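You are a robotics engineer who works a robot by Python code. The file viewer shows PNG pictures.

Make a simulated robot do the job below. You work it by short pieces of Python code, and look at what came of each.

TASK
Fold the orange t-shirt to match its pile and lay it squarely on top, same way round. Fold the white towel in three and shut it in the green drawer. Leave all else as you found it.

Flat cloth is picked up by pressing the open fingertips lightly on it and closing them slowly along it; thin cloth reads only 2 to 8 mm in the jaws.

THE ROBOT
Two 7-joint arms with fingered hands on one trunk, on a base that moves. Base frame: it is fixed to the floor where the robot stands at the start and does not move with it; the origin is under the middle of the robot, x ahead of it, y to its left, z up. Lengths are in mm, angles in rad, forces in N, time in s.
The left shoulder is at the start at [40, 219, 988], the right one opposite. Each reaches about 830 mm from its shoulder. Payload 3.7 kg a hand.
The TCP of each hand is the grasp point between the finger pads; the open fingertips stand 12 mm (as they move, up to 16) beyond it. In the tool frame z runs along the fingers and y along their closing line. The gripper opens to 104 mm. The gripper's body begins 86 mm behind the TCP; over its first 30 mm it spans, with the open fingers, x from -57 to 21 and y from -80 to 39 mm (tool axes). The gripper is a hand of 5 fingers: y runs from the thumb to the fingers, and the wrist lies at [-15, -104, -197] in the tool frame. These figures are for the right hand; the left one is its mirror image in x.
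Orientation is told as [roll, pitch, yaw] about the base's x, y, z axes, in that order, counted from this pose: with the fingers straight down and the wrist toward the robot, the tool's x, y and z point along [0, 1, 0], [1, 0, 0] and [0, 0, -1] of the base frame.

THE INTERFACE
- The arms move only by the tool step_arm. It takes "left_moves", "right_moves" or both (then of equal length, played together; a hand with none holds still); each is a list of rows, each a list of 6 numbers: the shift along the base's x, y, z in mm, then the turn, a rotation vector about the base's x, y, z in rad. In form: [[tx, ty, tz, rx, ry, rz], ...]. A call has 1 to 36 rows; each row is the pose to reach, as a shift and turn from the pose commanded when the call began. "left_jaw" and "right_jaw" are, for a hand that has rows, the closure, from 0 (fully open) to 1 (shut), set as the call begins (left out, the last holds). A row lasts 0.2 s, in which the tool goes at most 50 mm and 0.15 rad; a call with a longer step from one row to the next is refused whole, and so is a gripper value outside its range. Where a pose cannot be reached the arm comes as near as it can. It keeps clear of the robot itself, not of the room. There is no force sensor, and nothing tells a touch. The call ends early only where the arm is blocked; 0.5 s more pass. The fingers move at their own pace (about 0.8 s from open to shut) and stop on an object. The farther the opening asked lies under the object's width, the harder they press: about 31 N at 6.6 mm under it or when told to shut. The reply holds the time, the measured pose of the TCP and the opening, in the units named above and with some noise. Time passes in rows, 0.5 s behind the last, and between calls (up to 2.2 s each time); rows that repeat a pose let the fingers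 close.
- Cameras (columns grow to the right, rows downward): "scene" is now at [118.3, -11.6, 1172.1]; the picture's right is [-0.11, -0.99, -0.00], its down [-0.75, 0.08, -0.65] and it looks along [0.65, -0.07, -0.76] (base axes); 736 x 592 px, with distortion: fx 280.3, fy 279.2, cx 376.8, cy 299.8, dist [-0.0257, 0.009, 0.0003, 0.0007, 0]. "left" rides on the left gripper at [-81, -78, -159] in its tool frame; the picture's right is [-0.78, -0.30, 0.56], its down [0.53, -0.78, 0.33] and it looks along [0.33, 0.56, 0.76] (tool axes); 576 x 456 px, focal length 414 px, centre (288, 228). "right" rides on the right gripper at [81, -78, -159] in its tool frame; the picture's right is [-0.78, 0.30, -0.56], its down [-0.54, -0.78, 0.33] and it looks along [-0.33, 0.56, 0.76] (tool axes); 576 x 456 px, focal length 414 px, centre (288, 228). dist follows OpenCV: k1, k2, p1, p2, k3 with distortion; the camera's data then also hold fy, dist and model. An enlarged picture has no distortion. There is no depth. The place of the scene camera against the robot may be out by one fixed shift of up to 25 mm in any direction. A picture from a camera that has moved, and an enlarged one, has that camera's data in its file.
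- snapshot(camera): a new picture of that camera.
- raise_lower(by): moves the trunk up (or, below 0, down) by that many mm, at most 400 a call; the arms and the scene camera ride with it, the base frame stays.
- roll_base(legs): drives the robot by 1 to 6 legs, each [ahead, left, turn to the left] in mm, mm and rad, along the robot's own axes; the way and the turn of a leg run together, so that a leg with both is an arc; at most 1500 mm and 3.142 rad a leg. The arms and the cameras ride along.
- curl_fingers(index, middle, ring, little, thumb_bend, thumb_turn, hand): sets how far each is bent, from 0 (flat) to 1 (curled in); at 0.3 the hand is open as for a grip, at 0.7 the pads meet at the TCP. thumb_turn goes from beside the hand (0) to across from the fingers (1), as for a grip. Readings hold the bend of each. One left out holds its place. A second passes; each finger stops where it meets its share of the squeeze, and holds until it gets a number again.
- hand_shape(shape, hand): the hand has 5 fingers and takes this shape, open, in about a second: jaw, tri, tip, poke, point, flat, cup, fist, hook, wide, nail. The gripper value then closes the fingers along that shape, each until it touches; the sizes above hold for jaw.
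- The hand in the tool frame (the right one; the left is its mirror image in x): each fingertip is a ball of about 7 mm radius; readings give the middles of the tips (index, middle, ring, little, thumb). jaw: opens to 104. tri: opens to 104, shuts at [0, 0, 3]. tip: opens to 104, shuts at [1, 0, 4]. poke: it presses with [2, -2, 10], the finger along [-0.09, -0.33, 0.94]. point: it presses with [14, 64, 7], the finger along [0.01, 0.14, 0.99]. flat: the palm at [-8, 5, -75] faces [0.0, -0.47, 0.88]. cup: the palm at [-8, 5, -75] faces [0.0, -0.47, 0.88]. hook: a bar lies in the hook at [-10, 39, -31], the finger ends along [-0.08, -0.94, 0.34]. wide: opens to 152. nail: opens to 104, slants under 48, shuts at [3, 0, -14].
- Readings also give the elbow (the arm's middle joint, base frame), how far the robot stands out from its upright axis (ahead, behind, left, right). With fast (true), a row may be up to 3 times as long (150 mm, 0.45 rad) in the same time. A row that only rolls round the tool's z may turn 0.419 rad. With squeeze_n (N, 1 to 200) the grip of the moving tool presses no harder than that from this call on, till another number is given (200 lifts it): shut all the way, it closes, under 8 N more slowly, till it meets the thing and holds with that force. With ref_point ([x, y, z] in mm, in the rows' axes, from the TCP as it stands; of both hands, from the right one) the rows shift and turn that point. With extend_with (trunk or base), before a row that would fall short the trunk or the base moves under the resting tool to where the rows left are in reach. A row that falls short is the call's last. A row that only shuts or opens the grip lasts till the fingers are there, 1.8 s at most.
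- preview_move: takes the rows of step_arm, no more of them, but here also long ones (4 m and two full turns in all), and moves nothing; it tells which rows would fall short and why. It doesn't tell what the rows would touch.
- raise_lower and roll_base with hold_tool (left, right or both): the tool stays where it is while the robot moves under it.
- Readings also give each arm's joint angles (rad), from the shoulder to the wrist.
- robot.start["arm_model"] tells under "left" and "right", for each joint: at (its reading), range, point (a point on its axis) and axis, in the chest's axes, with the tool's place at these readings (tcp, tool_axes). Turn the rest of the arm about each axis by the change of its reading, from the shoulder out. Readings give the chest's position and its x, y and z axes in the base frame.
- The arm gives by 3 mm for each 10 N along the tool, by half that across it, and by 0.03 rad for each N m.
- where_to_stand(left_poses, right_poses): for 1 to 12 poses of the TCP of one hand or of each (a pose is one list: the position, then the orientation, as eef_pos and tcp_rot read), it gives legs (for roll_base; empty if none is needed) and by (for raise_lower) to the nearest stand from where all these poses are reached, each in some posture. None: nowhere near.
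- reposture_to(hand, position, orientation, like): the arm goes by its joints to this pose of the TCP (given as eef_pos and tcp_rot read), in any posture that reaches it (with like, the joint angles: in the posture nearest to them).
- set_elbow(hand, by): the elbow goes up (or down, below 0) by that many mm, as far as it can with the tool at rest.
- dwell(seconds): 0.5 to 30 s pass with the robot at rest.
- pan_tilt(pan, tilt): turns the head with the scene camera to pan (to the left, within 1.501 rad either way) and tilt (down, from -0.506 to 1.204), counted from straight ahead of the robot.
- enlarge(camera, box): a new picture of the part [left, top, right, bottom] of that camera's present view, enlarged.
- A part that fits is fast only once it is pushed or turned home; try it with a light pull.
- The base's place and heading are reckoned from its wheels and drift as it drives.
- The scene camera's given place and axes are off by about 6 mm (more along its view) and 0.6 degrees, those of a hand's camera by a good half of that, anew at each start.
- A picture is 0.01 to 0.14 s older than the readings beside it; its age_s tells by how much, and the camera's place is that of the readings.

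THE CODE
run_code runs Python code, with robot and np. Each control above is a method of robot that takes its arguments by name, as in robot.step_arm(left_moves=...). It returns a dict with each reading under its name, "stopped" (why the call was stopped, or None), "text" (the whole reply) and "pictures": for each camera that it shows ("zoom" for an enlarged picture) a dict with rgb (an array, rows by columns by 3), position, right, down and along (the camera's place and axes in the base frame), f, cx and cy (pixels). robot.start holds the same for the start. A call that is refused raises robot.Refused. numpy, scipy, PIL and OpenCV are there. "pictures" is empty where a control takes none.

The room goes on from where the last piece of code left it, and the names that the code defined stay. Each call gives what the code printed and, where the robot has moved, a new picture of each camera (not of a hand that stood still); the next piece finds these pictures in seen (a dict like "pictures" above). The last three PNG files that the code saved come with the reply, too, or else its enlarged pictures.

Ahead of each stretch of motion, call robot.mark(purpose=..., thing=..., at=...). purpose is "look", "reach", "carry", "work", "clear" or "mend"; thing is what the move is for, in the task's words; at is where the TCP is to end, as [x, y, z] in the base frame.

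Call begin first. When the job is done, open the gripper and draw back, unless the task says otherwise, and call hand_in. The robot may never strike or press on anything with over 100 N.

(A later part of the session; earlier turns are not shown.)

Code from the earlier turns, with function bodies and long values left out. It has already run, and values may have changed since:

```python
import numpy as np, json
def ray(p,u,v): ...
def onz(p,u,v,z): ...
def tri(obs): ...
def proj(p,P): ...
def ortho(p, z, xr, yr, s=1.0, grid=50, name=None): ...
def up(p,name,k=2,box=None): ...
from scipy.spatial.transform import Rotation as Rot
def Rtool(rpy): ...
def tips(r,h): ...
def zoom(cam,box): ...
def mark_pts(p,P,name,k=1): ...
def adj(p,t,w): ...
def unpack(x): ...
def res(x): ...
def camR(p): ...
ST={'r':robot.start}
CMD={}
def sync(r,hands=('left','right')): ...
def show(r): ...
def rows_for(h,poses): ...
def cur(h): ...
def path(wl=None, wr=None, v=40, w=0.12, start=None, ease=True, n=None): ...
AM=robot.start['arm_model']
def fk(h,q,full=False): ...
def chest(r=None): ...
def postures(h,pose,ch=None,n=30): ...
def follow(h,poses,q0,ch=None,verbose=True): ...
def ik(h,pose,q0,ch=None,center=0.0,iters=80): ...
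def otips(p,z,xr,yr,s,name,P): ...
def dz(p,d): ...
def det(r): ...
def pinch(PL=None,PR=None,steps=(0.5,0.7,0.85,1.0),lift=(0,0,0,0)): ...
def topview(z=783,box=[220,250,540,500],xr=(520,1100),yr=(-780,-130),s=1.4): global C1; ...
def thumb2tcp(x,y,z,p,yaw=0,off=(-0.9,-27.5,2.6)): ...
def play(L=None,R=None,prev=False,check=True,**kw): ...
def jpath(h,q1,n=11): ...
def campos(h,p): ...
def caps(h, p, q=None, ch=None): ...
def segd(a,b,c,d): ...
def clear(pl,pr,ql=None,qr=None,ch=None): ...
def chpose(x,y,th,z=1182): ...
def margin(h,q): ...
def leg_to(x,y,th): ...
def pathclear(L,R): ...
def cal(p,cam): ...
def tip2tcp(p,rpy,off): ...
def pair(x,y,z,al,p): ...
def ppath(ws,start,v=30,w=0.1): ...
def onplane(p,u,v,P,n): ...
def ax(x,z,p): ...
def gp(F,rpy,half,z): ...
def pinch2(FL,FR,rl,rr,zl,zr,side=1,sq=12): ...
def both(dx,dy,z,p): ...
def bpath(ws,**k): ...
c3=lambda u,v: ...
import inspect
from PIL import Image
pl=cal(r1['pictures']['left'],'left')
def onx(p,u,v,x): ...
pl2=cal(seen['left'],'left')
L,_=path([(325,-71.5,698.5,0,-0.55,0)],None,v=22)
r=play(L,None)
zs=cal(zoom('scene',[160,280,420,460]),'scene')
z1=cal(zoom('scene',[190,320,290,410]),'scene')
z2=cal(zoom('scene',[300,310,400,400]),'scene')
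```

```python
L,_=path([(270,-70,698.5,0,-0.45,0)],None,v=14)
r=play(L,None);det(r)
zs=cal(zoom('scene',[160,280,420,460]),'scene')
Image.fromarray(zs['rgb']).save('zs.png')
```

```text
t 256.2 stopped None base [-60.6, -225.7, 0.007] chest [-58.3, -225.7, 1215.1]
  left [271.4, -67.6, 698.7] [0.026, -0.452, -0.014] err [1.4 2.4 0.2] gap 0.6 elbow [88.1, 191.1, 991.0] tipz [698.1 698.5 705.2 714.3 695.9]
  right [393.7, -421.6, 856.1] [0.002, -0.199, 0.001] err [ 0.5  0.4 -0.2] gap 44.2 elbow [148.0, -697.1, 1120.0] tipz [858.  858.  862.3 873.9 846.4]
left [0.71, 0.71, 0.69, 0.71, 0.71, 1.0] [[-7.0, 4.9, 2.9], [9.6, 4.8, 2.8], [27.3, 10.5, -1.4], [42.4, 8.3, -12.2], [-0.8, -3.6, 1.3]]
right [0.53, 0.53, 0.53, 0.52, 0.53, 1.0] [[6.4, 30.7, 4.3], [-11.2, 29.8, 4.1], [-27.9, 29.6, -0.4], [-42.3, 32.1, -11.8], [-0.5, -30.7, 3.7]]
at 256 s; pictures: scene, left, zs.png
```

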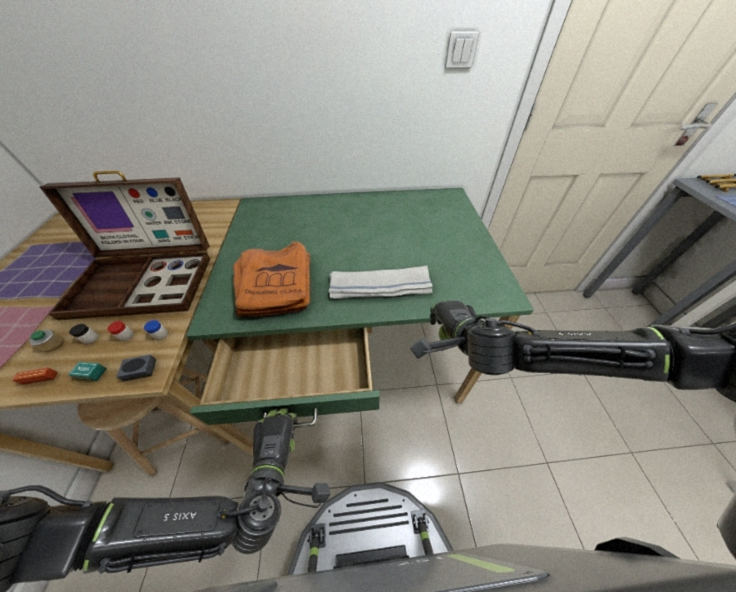

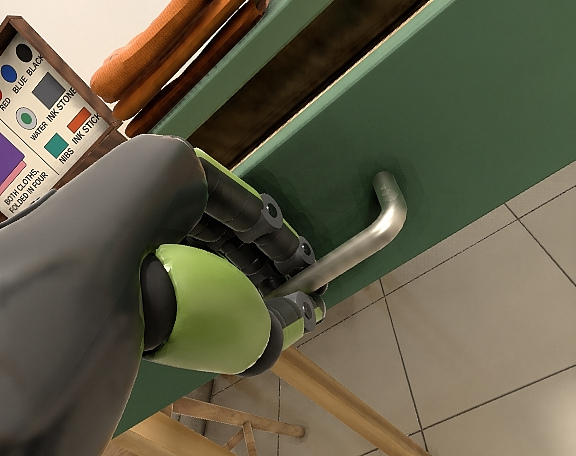

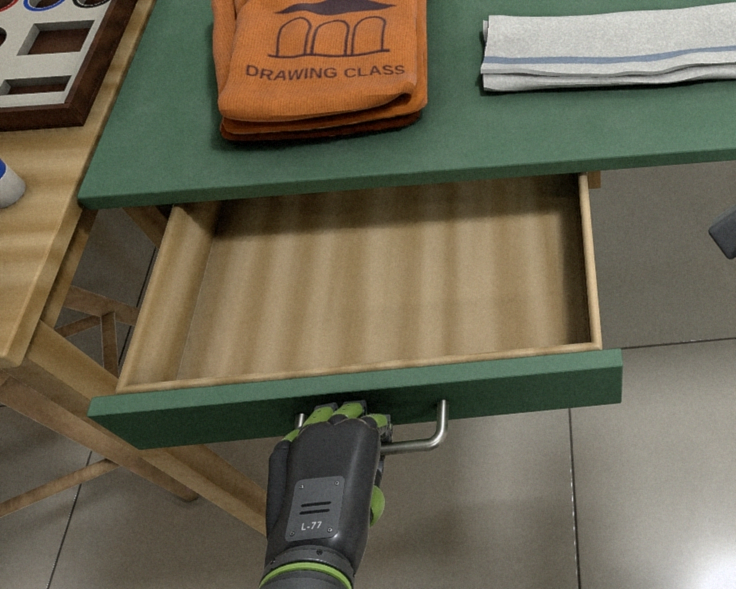

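```python
print(ST['r']['text'])
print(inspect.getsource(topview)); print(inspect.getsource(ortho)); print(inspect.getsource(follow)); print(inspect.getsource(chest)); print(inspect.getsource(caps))
zt=cal(zoom('scene',[290,230,450,330]),'scene'); Image.fromarray(zt['rgb']).save('zt.png')
ortho(zt,788,(500,760),(-540,-60),s=2.5,name='o.png')
```

```text
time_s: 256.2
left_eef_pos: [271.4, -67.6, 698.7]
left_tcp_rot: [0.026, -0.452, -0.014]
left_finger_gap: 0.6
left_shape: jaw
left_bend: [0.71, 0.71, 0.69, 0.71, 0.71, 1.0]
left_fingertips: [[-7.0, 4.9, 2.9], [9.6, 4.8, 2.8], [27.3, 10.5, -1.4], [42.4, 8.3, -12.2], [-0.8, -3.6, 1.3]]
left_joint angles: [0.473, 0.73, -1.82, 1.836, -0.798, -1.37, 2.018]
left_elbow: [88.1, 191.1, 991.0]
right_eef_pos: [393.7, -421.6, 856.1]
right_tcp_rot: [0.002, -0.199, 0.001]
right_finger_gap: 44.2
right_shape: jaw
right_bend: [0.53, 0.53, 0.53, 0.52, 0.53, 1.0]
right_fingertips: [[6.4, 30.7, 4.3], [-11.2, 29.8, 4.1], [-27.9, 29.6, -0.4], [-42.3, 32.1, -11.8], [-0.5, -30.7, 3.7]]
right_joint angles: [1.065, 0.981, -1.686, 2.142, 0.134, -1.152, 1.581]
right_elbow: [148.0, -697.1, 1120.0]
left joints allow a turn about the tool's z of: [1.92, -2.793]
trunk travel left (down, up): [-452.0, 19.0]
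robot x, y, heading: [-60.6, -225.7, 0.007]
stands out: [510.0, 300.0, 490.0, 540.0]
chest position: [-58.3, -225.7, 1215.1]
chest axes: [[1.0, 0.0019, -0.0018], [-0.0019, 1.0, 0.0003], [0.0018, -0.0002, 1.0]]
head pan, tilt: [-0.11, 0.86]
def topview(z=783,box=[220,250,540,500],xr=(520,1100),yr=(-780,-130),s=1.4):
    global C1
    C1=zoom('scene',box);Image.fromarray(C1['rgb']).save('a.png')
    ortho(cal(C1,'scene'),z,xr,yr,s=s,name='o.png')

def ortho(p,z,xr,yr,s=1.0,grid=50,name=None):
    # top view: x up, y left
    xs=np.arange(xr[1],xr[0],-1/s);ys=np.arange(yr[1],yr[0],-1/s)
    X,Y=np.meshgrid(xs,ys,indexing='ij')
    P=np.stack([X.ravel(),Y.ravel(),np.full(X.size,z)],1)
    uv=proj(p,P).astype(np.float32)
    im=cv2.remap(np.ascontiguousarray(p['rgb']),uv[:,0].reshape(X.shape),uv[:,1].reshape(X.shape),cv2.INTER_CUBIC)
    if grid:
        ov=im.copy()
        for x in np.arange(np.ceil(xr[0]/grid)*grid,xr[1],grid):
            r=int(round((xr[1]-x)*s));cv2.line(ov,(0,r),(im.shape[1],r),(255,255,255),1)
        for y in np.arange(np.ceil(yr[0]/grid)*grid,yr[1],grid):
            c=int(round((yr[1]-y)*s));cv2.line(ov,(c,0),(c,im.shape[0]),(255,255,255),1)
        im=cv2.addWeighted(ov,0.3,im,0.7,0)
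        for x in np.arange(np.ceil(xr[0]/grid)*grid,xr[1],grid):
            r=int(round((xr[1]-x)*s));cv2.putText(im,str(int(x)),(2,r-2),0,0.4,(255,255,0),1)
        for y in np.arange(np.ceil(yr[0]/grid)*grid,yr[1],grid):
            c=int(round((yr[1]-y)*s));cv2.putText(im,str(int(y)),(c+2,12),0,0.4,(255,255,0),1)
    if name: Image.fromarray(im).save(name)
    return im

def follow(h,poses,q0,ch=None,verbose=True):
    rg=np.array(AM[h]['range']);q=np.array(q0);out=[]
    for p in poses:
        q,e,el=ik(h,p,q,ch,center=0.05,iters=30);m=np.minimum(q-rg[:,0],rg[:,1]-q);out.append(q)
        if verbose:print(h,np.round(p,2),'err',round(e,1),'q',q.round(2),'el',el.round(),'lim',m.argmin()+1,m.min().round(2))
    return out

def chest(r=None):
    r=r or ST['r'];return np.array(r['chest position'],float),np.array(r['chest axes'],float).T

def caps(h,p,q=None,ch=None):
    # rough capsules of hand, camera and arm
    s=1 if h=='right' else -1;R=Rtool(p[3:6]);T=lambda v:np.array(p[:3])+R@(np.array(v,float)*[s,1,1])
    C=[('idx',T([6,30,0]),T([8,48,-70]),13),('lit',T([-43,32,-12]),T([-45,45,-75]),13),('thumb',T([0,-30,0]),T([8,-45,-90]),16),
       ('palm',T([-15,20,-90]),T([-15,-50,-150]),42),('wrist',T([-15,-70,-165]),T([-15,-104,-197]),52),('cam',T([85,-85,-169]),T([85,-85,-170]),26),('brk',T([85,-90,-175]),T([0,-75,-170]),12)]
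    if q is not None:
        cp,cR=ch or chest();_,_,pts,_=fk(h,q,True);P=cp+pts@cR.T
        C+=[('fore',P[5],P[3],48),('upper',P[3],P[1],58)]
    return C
at 256 s; pictures: zt.png, o.png
```

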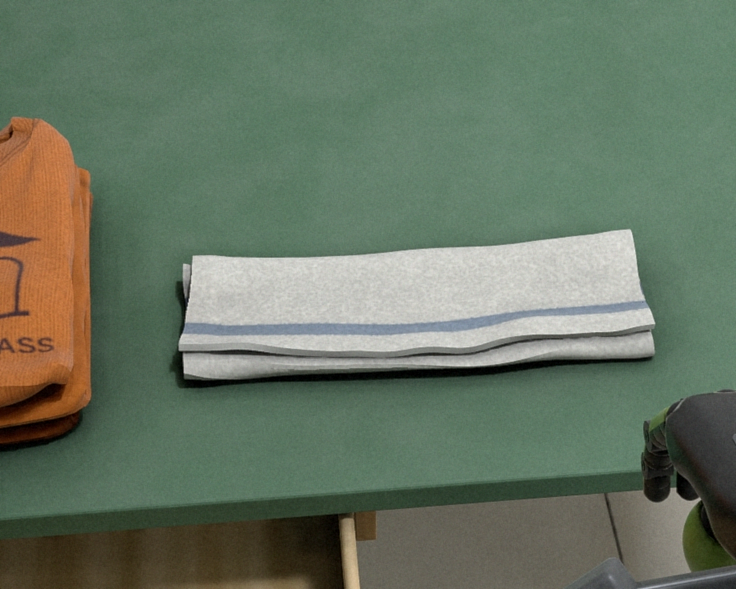

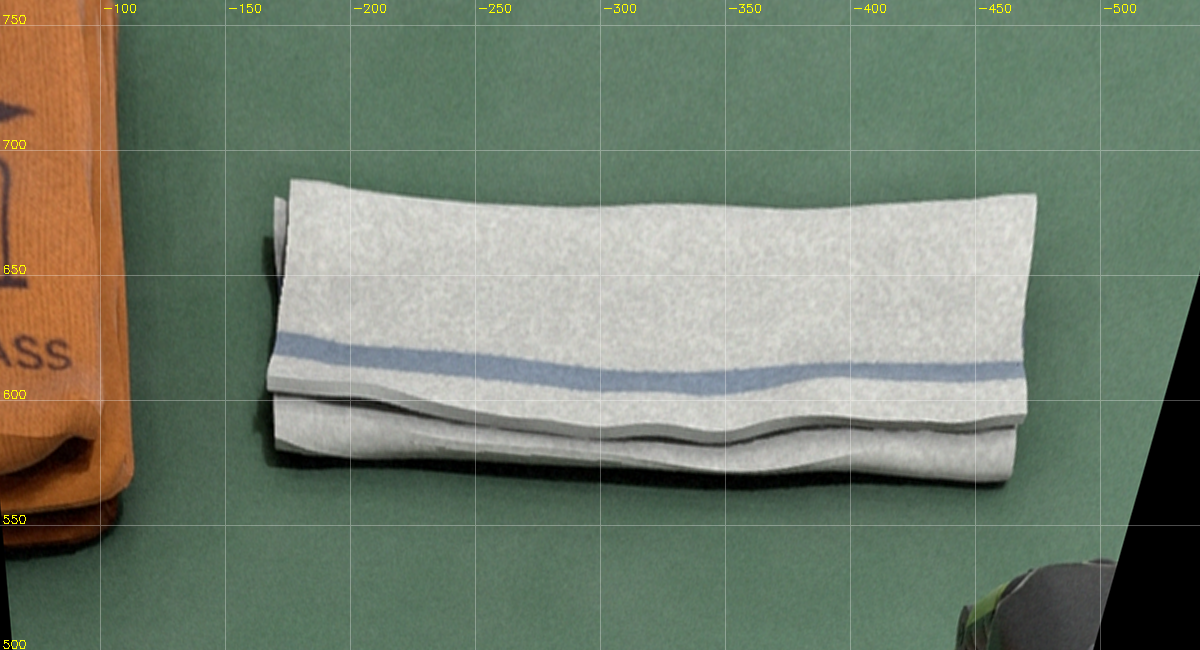

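```python
show(ST['r'])
qL0=ST['r']['left_joint angles'];qR0=ST['r']['right_joint angles']
def chat(x,y,z,th=0): return (np.array([x+2,y,z],float),Rot.from_euler('z',th).as_matrix())
def trial(bx,by,cz,yl=-1.57,yr=1.57,verb=False):
    ch=chat(bx,by,cz)
    Ls=[(400,-70,880,0,-0.2,-0.4),(520,-150,900,0,-0.1,-1.0),(628,-178,850,0,-0.08,yl),(628,-178,791,0,-0.08,yl),(620,-198,880,0,-0.06,yl),(500,-130,900,0,-0.06,yl),(410,0,860,0,-0.06,yl),(400,48,760,0,-0.03,yl),(400,48,682,0,-0.03,yl)]
    Rs=[(480,-420,870,0,-0.2,0.4),(560,-450,880,0,-0.1,1.0),(620,-460,850,0,-0.08,yr),(620,-460,791,0,-0.08,yr),(620,-440,880,0,-0.06,yr),(500,-365,900,0,-0.06,yr),(410,-235,860,0,-0.06,yr),(400,-180,760,0,-0.03,yr),(400,-180,682,0,-0.03,yr)]
    out=[]
    for h,P,q0 in(('left',Ls,qL0),('right',Rs,qR0)):
        q=np.array(q0);rg=np.array(AM[h]['range']);res=[]
        for p in P:
            q,e,el=ik(h,p,q,ch,center=0.1,iters=40);m=np.minimum(q-rg[:,0],rg[:,1]-q);res.append((round(e),round(m.min(),2),int(m.argmin()+1)))
            if verb:print(h,p,round(e,1),q.round(2),el.round())
        out.append(res)
    return out
for b in [(60,-200,1215),(95,-175,1215),(95,-200,1215),(95,-200,1150),(80,-200,1100)]:
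    o=trial(*b);print(b)
    for x in o:print('   ',[(int(a),float(m),j) for a,m,j in x])
```

```text
t 256.2 stopped None base [-60.6, -225.7, 0.007] chest [-58.3, -225.7, 1215.1]
  left [271.4, -67.6, 698.7] [0.026, -0.452, -0.014] err [1.4 2.4 0.2] gap 0.6 elbow [88.1, 191.1, 991.0] tipz [698.1 698.5 705.2 714.3 695.9]
  right [393.7, -421.6, 856.1] [0.002, -0.199, 0.001] err [ 0.5  0.4 -0.2] gap 44.2 elbow [148.0, -697.1, 1120.0] tipz [858.  858.  862.3 873.9 846.4]
(60, -200, 1215)
    [(0, 0.04, 4), (0, 0.63, 4), (0, 0.62, 2), (0, 0.51, 2), (0, 0.63, 2), (0, 0.82, 4), (0, 0.56, 4), (0, 0.81, 4), (0, 1.06, 4)]
    [(0, 0.32, 4), (0, 0.92, 4), (0, 0.59, 6), (0, 0.36, 4), (0, 0.6, 6), (0, 0.83, 4), (0, 0.54, 4), (0, 0.79, 4), (0, 0.8, 2)]
(95, -175, 1215)
    [(19, 0.03, 4), (0, 0.51, 4), (0, 0.71, 2), (0, 0.62, 2), (0, 0.68, 2), (0, 0.68, 4), (0, 0.42, 4), (0, 0.66, 4), (0, 0.91, 4)]
    [(0, 0.25, 4), (0, 0.81, 4), (0, 0.62, 6), (0, 0.64, 6), (0, 0.63, 6), (0, 0.7, 4), (0, 0.4, 4), (0, 0.65, 4), (0, 0.9, 4)]
(95, -200, 1215)
    [(24, 0.03, 4), (0, 0.49, 4), (0, 0.77, 2), (0, 0.68, 2), (0, 0.73, 2), (0, 0.67, 4), (0, 0.44, 4), (0, 0.69, 4), (0, 0.95, 4)]
    [(0, 0.22, 4), (0, 0.77, 4), (0, 0.67, 6), (0, 0.68, 6), (0, 0.66, 6), (0, 0.68, 4), (0, 0.42, 4), (0, 0.68, 4), (0, 0.84, 2)]
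(95, -200, 1150)
    [(79, 0.03, 4), (0, 0.42, 4), (0, 0.81, 2), (0, 0.75, 2), (0, 0.77, 2), (0, 0.6, 4), (0, 0.34, 4), (0, 0.53, 4), (0, 0.73, 4)]
    [(0, 0.1, 4), (0, 0.69, 4), (0, 0.61, 6), (0, 0.65, 6), (0, 0.61, 6), (0, 0.62, 4), (0, 0.31, 4), (0, 0.52, 4), (0, 0.72, 4)]
(80, -200, 1100)
    [(89, 0.03, 4), (0, 0.46, 4), (0, 0.74, 6), (0, 0.74, 2), (0, 0.74, 2), (0, 0.65, 4), (0, 0.35, 4), (0, 0.48, 4), (0, 0.64, 4)]
    [(0, 0.09, 4), (0, 0.72, 4), (0, 0.54, 6), (0, 0.6, 6), (0, 0.55, 6), (0, 0.66, 4), (0, 0.32, 4), (0, 0.47, 4), (0, 0.63, 4)]
at 256 s; pictures: none, as the robot has not moved
```

```python
wl=[(250,-68,742,0,-0.45,0),(290,-90,825,0,-0.35,-0.25),(400,-160,880,0,-0.15,-0.95),(486,-208,882,0,-0.08,-1.57)]
wr=[(400,-425,860,0,-0.2,0.1),(420,-440,868,0,-0.16,0.5),(452,-468,878,0,-0.12,1.05),(478,-492,882,0,-0.08,1.57)]
L,R=path(wl,wr,v=42,w=0.13);print(len(L));pathclear(L,R);play(L,R,prev=True)
print(np.round(L[:5],2))
```

```text
16
clearance (174, 'idx', 'idx') row 16 of 16 margins 0.21 0.38
every row is in reach
left fingertips at the last pose, as now bent (base frame): [[479.0, -213.0, 880.0], [496.0, -212.0, 880.0], [513.0, -217.0, 884.0], [528.0, -214.0, 895.0], [485.0, -204.0, 880.0]]
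right fingertips at the last pose, as now bent (base frame): [[472.0, -461.0, 880.0], [489.0, -461.0, 880.0], [506.0, -461.0, 884.0], [521.0, -460.0, 897.0], [478.0, -522.0, 877.0]]
[[259.21 -68.66 716.17   0.    -0.45   0.  ]
 [251.09 -68.58 754.61   0.    -0.45  -0.01]
 [261.42 -74.14 785.09   0.    -0.42  -0.07]
 [276.47 -82.37 809.34   0.    -0.38  -0.17]
 [293.62 -92.12 828.46   0.    -0.34  -0.27]]
at 256 s; pictures: scene
```

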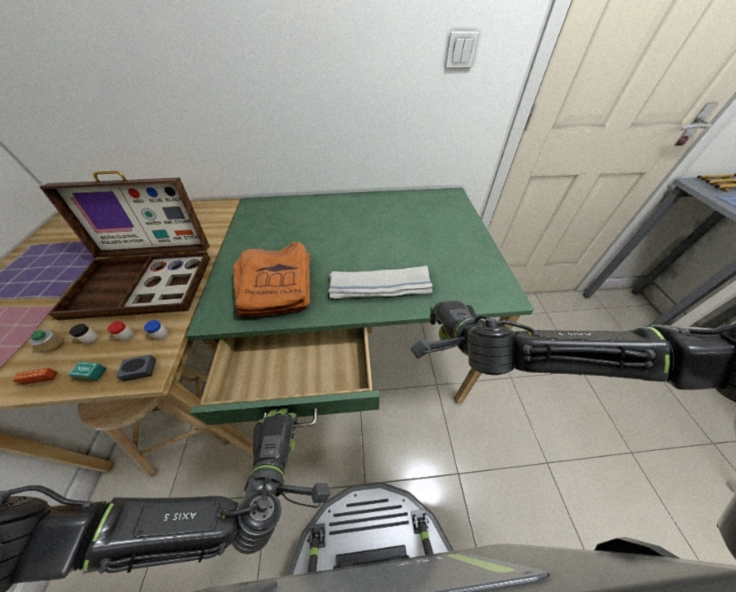

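```python
robot.mark(purpose='clear',thing='green drawer handle',at=[250,-68,742])
r=play([(268,-68.5,699,0,-0.45,0)],None,lj=0.77,quiet=True)
L,_=path([(250,-68,742,0,-0.45,0)],None,v=30,ease=False)
r=play(L,None,quiet=True)
robot.mark(purpose='reach',thing='white towel',at=[626,-178,882])
L,R=path(wl[1:],wr[1:],v=42,w=0.13)
r=play(L,R,lj=0.5,rj=0.5,squeeze_n=12)
r=robot.roll_base(legs=[leg_to(80,-195,0)]);sync(r);show(r)
zt=cal(zoom('scene',[220,250,520,490]),'scene'); Image.fromarray(zt['rgb']).save('zt.png')
```

```text
t 262.8 stopped None base [-60.6, -225.6, 0.007] chest [-56.1, -226.8, 1215.0]
  left [486.1, -207.8, 881.8] [-0.003, -0.079, -1.567] err [ 0.1  0.2 -0.2] gap 51.4 elbow [292.9, 34.9, 1245.1] tipz [880.3 880.6 884.6 896.2 876.5]
  right [478.0, -491.1, 881.6] [0.0, -0.082, 1.568] err [ 0.   0.9 -0.4] gap 50.6 elbow [213.1, -654.0, 1164.0] tipz [880.9 880.7 884.5 896.4 875.9]
t 264.9 stopped None base [83.0, -195.4, -0.007] chest [86.7, -197.5, 1215.2]
  left [628.5, -184.3, 881.5] [-0.005, -0.079, -1.577] err [0. 0. 0.] gap 51.4 elbow [438.1, 59.8, 1245.2] tipz [880.  880.3 884.2 895.8 876.2]
  right [617.9, -467.5, 881.6] [0.0, -0.082, 1.555] err [0. 0. 0.] gap 50.6 elbow [350.9, -628.1, 1163.9] tipz [880.9 880.7 884.5 896.4 875.9]
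at 265 s; pictures: scene, right, left, zt.png
```

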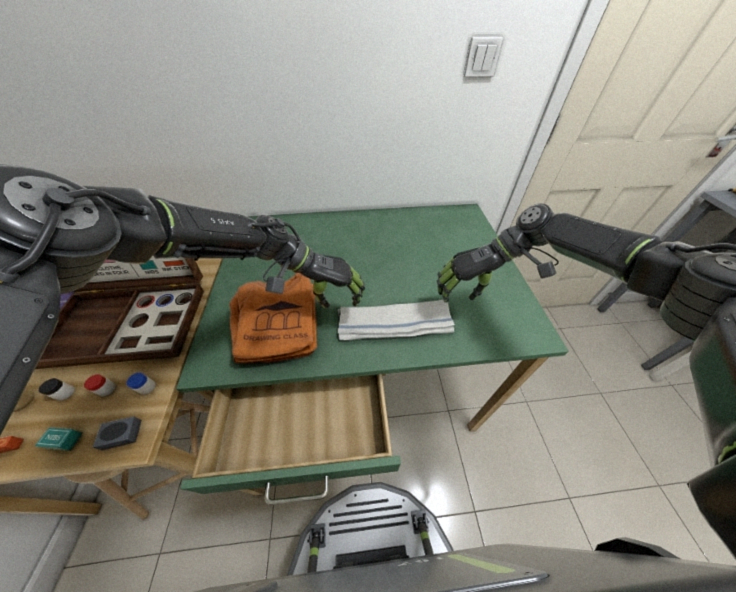

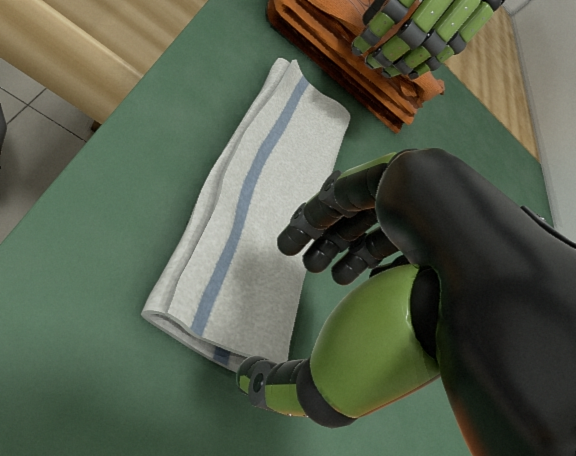

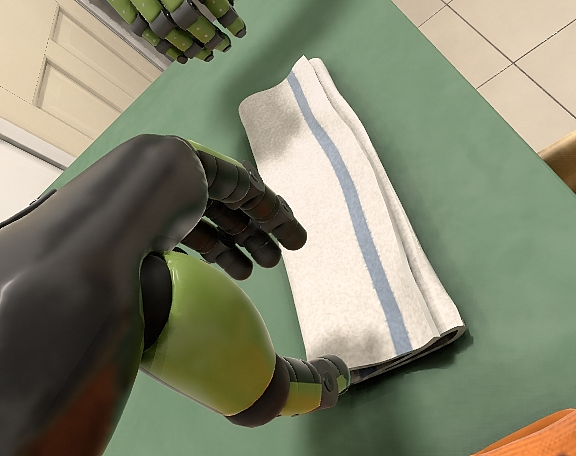

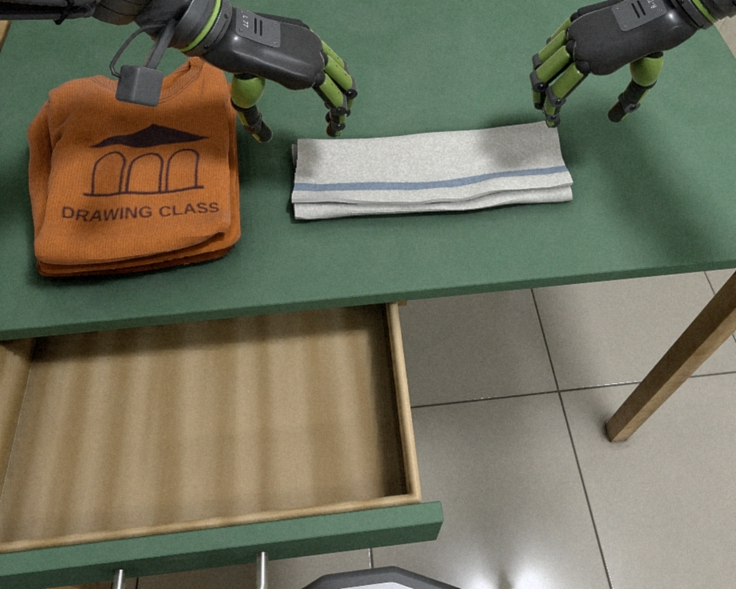

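```python
pL=cal(seen['left'],'left');pR=cal(seen['right'],'right')
zt=cal(zoom('scene',[300,270,480,370]),'scene')
ims=[ortho(p,790,(540,720),(-520,-80),s=2.2) for p in (zt,pL,pR)]
Image.fromarray(np.vstack(ims)).save('o.png')
# corner heights
print('L near top flap corner',tri([(pL,440,335),(pR,296,60)]))
print('R near top flap corner',tri([(pL,304,55),(pR,168,311)]))
print('R far top corner',tri([(pL,239,104),(pR,288,362)]))
zd=cal(zoom('scene',[170,350,420,520]),'scene');Image.fromarray(zd['rgb']).save('zd.png')
```

```text
L near top flap corner (array([ 597.2, -168.1,  801.9]), [np.float64(1.6), np.float64(1.6)])
R near top flap corner (array([ 588.1, -465.5,  801.2]), [np.float64(2.0), np.float64(2.0)])
R far top corner (array([ 669. , -463. ,  809.8]), [np.float64(3.1), np.float64(3.1)])
at 265 s; pictures: o.png, zd.png
```

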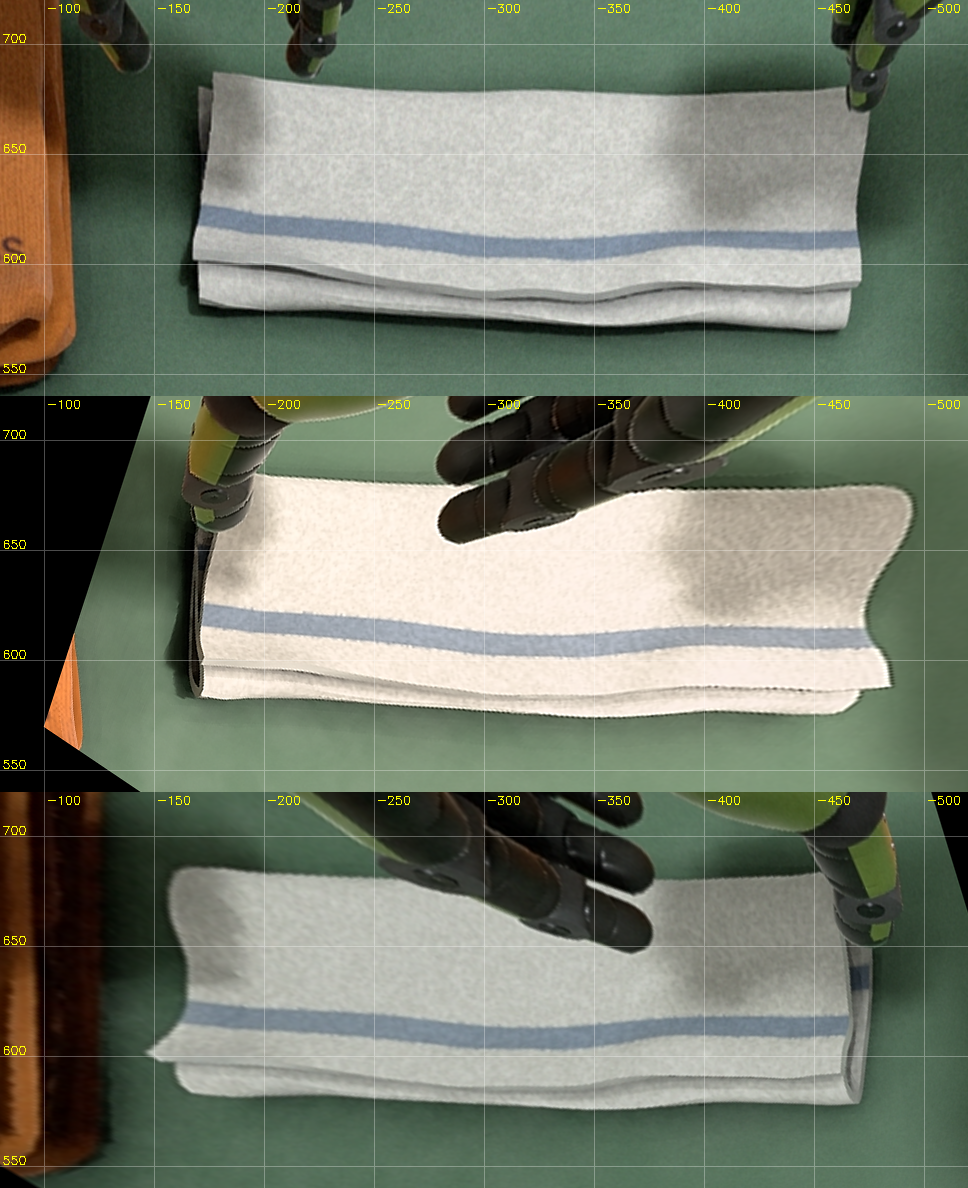

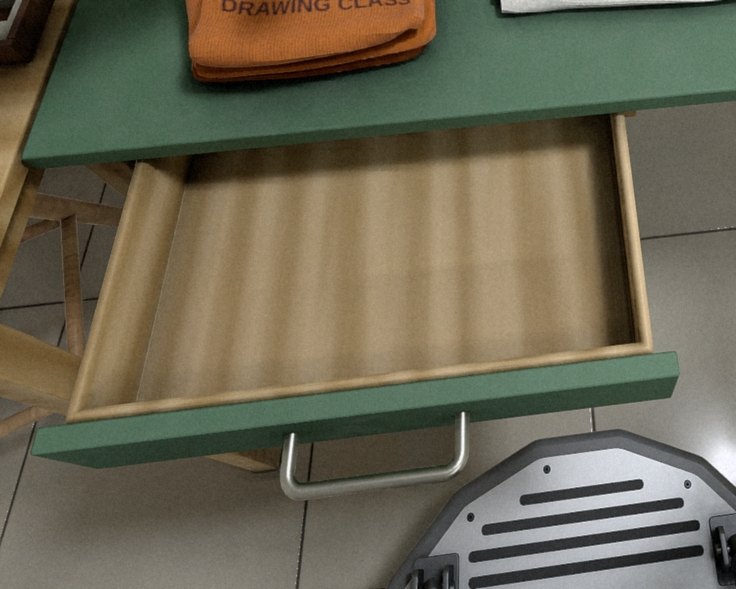

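```python
rl=[0,-0.15,-1.60];rr=[0,-0.15,1.54]
FL=[628,-205,797];FR=[622,-432,797]
a=gp(FL,rl,30.5,795.5);b=gp(FR,rr,30.5,795.5);print(np.round(a,1),np.round(b,1))
robot.mark(purpose='reach',thing='white towel ends',at=[float(x) for x in a[:3]])
L,R=path([list(np.array(a)+[0,-3,25,0,0,0]),dz(a,5)],[list(np.array(b)+[0,0,25,0,0,0]),dz(b,5)],v=25)
L=np.vstack([L,[dz(a,2),a]]);R=np.vstack([R,[dz(b,2),b]])
r=play(L,R,lj=0.56,rj=0.56,squeeze_n=12);det(r)
zt=cal(zoom('scene',[290,250,490,380]),'scene');Image.fromarray(zt['rgb']).save('zt.png')
```

```text
[ 628.9 -174.3  795.5    0.    -0.2   -1.6] [ 621.1 -462.7  795.5    0.    -0.2    1.5]
t 267.4 stopped None base [82.9, -195.5, -0.007] chest [85.7, -197.4, 1214.9]
  left [628.7, -173.9, 796.1] [0.003, -0.152, -1.601] err [-0.2  0.4  0.6] gap 45.9 elbow [427.1, 76.0, 1137.9] tipz [797.3 797.9 801.2 813.3 788.6]
  right [621.0, -462.6, 795.8] [-0.002, -0.15, 1.543] err [-0.1  0.1  0.3] gap 44.8 elbow [365.0, -586.1, 1105.9] tipz [796.2 796.5 799.4 813.  788.1]
left [0.53, 0.52, 0.52, 0.52, 0.52, 1.0] [[-5.9, 29.6, 3.3], [11.5, 29.8, 2.8], [26.4, 30.7, -0.4], [42.2, 32.6, -12.3], [-0.2, -30.4, 2.9]]
right [0.52, 0.52, 0.53, 0.52, 0.54, 1.0] [[6.1, 29.8, 4.1], [-11.0, 29.2, 3.7], [-28.0, 30.3, 1.0], [-42.7, 32.1, -12.5], [-0.5, -30.1, 3.2]]
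at 267 s; pictures: scene, right, left, zt.png
```

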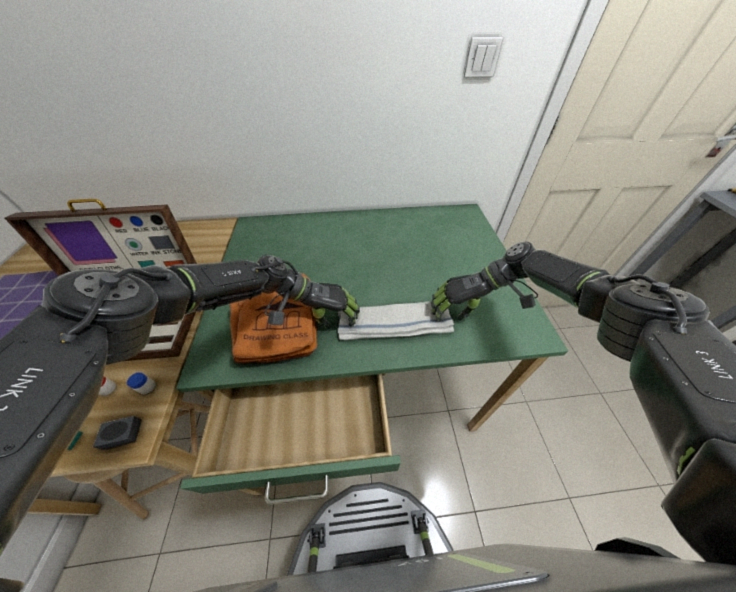

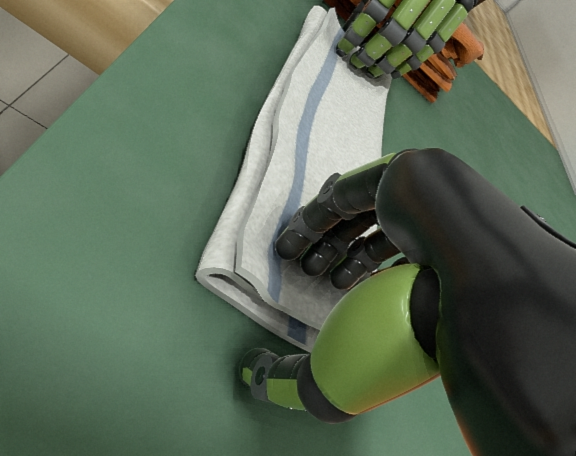

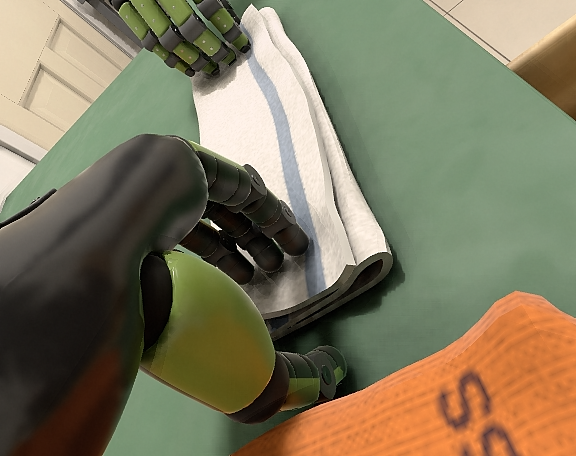

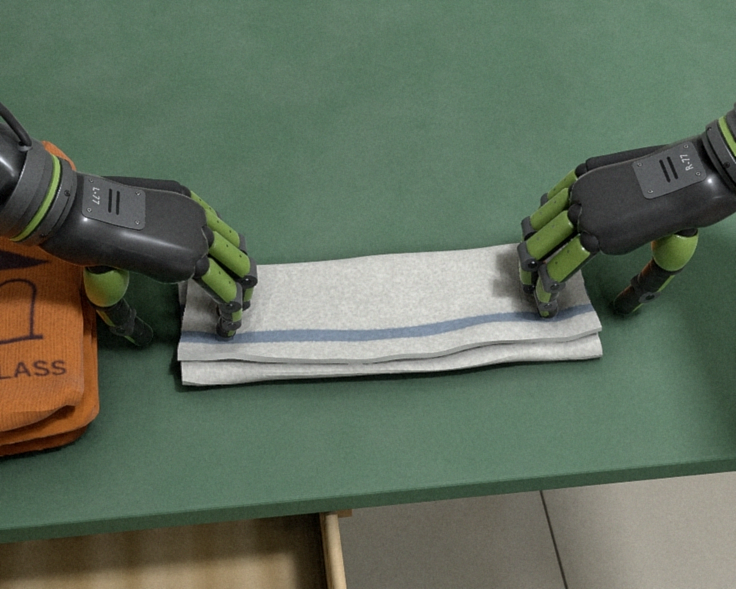

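```python
for j,half,p in ((0.66,25,-0.18),(0.76,19.5,-0.22),(0.88,13.5,-0.26),(1.0,11,-0.26)):
    rl=[0,p,-1.60];rr=[0,p,1.54]
    z=785.8+half*np.sin(-p)+3.5*np.cos(p)
    a=gp(FL,rl,half,z);b=gp(FR,rr,half,z)
    r=play([a],[b],lj=j,rj=j,quiet=True,squeeze_n=12)
    print(j,round(z,1),[(h,r[h+'_finger_gap'],(np.array(r[h+'_eef_pos'])-CMD[h][0]).round(1).tolist()) for h in('left','right')])
det(r)
zt=cal(zoom('scene',[290,250,490,380]),'scene');Image.fromarray(zt['rgb']).save('zt.png')
Image.fromarray(zoom('left',[200,160,440,400])['rgb']).save('l.png');Image.fromarray(zoom('right',[150,160,390,400])['rgb']).save('r.png')
```

```text
0.66 793.7 [('left', 37.4, [-0.3, 0.8, 0.8]), ('right', 37.3, [0.1, -0.8, 1.6])]
0.76 793.5 [('left', 25.9, [-0.4, 1.2, 1.1]), ('right', 27.7, [-0.3, -0.3, 0.9])]
0.88 792.7 [('left', 15.7, [-0.3, 1.3, 1.4]), ('right', 17.6, [-0.3, -0.6, 1.3])]
1.0 792.0 [('left', 13.1, [0.1, 1.1, 2.0]), ('right', 13.1, [-0.1, -0.6, 1.8])]
left [0.67, 0.68, 0.69, 0.69, 0.66, 1.0] [[-5.8, 11.8, 4.3], [11.1, 11.0, 1.9], [27.6, 9.0, 0.2], [41.8, 10.0, -12.3], [-0.7, -5.9, 0.1]]
right [0.69, 0.67, 0.69, 0.69, 0.66, 1.0] [[5.9, 11.2, 3.6], [-11.8, 12.0, 2.8], [-27.7, 7.9, 0.0], [-43.1, 11.3, -12.8], [1.0, -6.7, 0.9]]
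at 271 s; pictures: scene, right, left, zt.png, l.png, r.png
```

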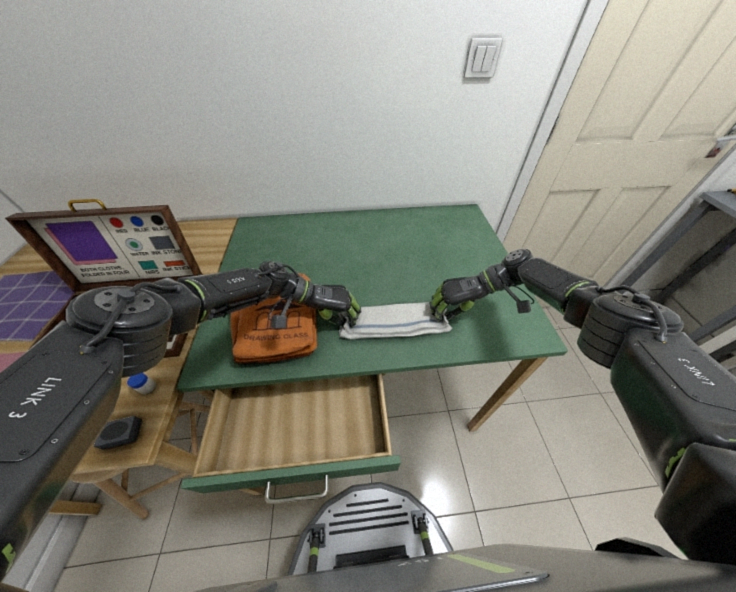

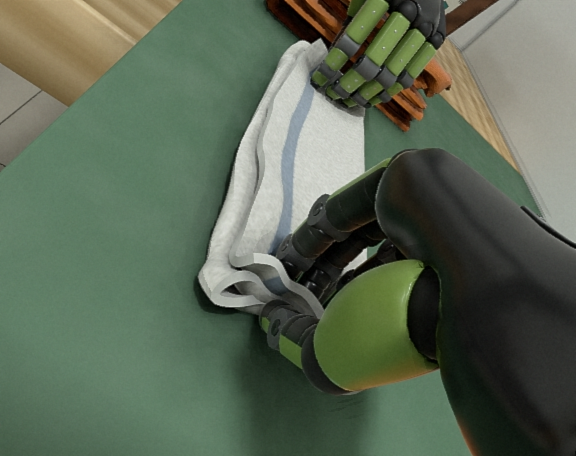

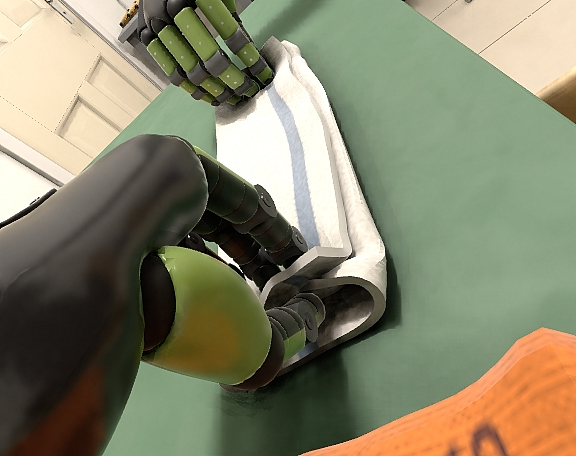

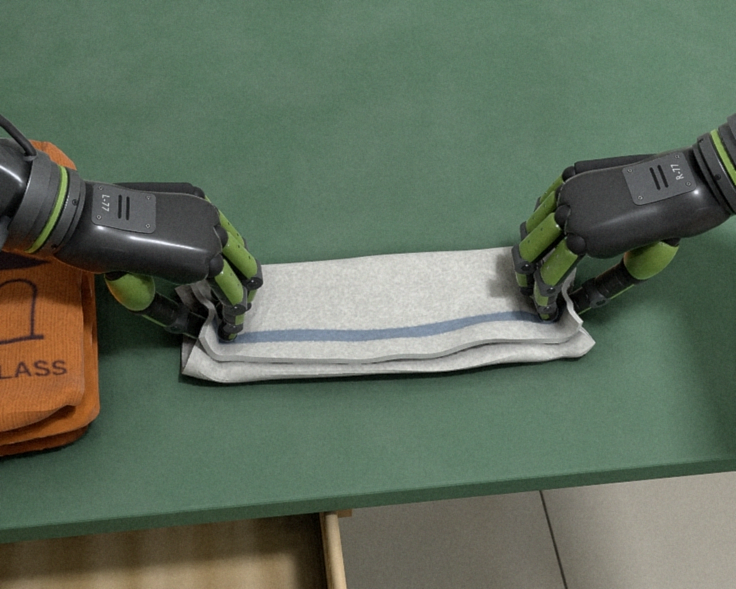

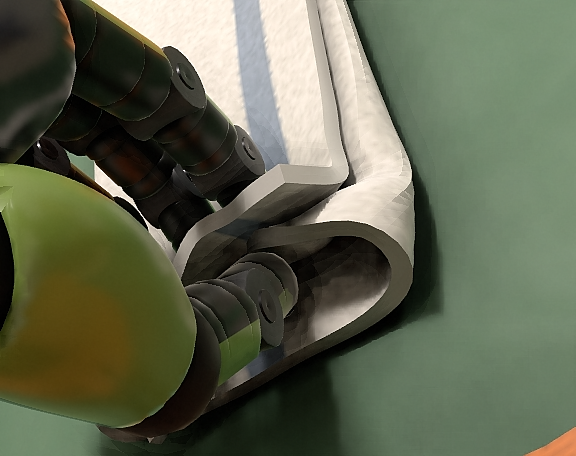

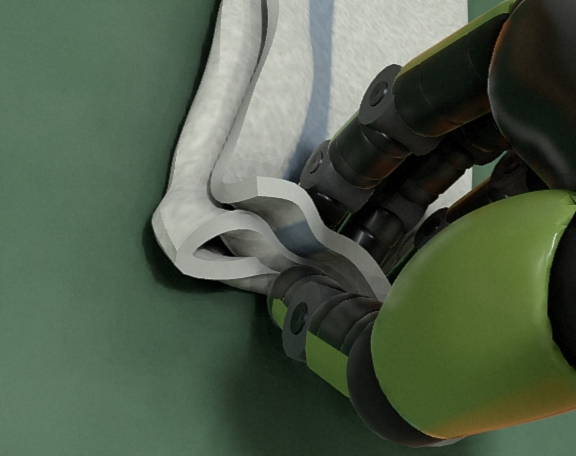

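```python
p0=robot.start['pictures']['scene']
Image.fromarray(p0['rgb']).resize((1472,1184),Image.LANCZOS).crop((500,300,1400,900)).save('s0.png')
Image.fromarray(zoom('left',[240,230,400,390])['rgb']).save('l.png');Image.fromarray(zoom('right',[190,220,350,380])['rgb']).save('r.png')
```

```text
at 271 s; pictures: s0.png, l.png, r.png
```

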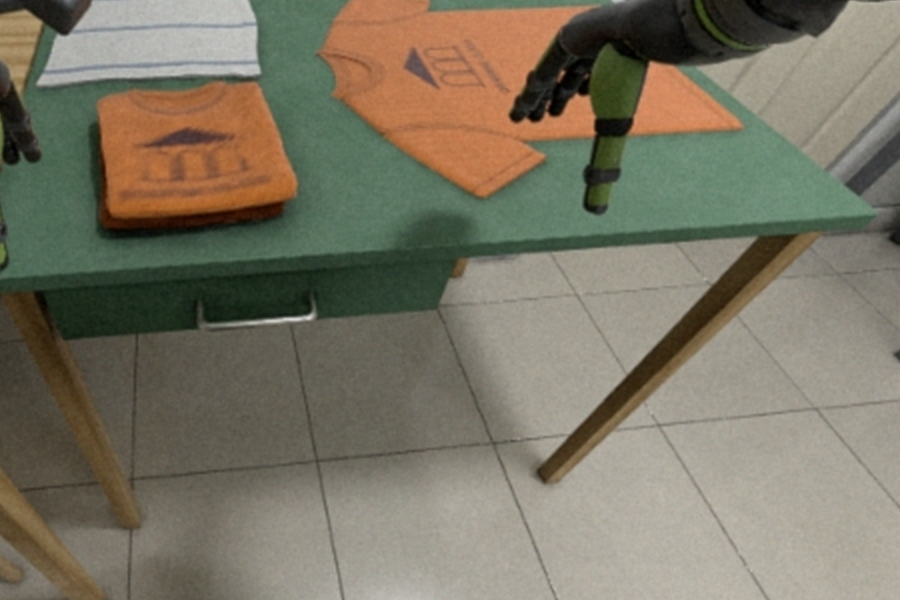

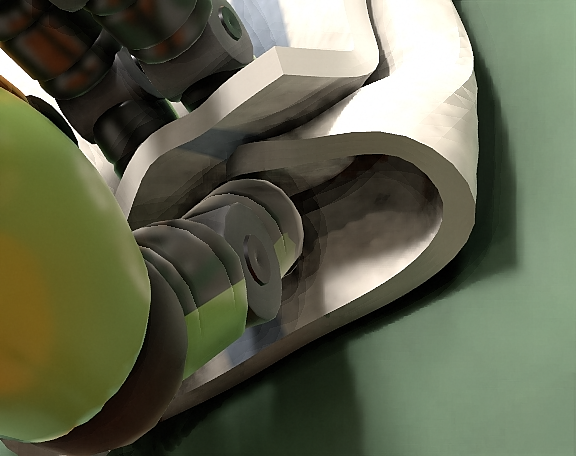

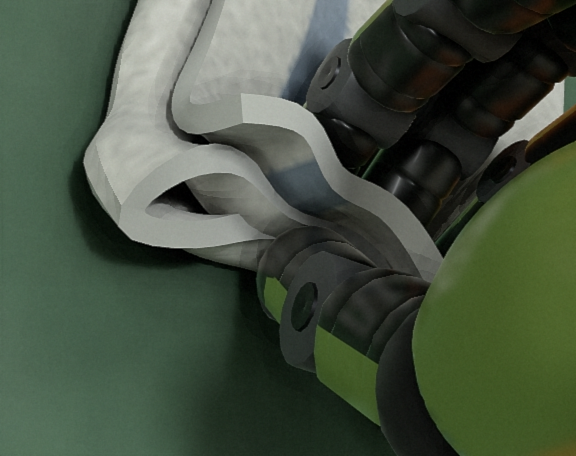

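```python
robot.mark(purpose='carry',thing='white towel',at=[405,55,690])
a0=np.array(cur('left'));b0=np.array(cur('right'));print(a0.round(2),b0.round(2))
L,R=path([list(a0+[-2,-2,25,0,0,0]),list(a0+[-12,-4,65,0,0.03,0])],[list(b0+[-1,2,25,0,0,0]),list(b0+[-8,4,65,0,0.03,0])],v=16)
r=play(L,R);det(r)
zt=cal(zoom('scene',[290,240,490,370]),'scene');Image.fromarray(zt['rgb']).save('zt.png')
```

```text
[ 628.34 -193.35  792.01    0.     -0.26   -1.6 ] [ 621.64 -443.65  792.01    0.     -0.26    1.54]
t 272.5 stopped None base [82.9, -195.5, -0.007] chest [86.0, -197.5, 1215.4]
  left [616.2, -196.4, 857.9] [-0.002, -0.232, -1.597] err [-0.1  0.9  0.9] gap 9.0 elbow [428.8, 102.1, 1177.2] tipz [856.2 857.7 859.3 871.7 855.3]
  right [613.7, -440.1, 856.9] [0.004, -0.232, 1.537] err [ 0.1 -0.4 -0.1] gap 8.6 elbow [345.0, -618.9, 1122.0] tipz [856.  855.9 857.2 870.7 854.7]
left [0.67, 0.68, 0.7, 0.7, 0.68, 1.0] [[-5.5, 10.6, 4.3], [10.3, 9.9, 2.5], [26.6, 6.0, -0.1], [42.2, 8.6, -12.2], [-1.0, -5.8, 1.3]]
right [0.68, 0.68, 0.7, 0.7, 0.68, 1.0] [[5.9, 11.2, 3.6], [-10.9, 9.9, 3.3], [-27.8, 6.0, 1.0], [-43.1, 9.7, -12.1], [1.1, -5.4, 1.0]]
at 273 s; pictures: scene, right, left, zt.png
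```

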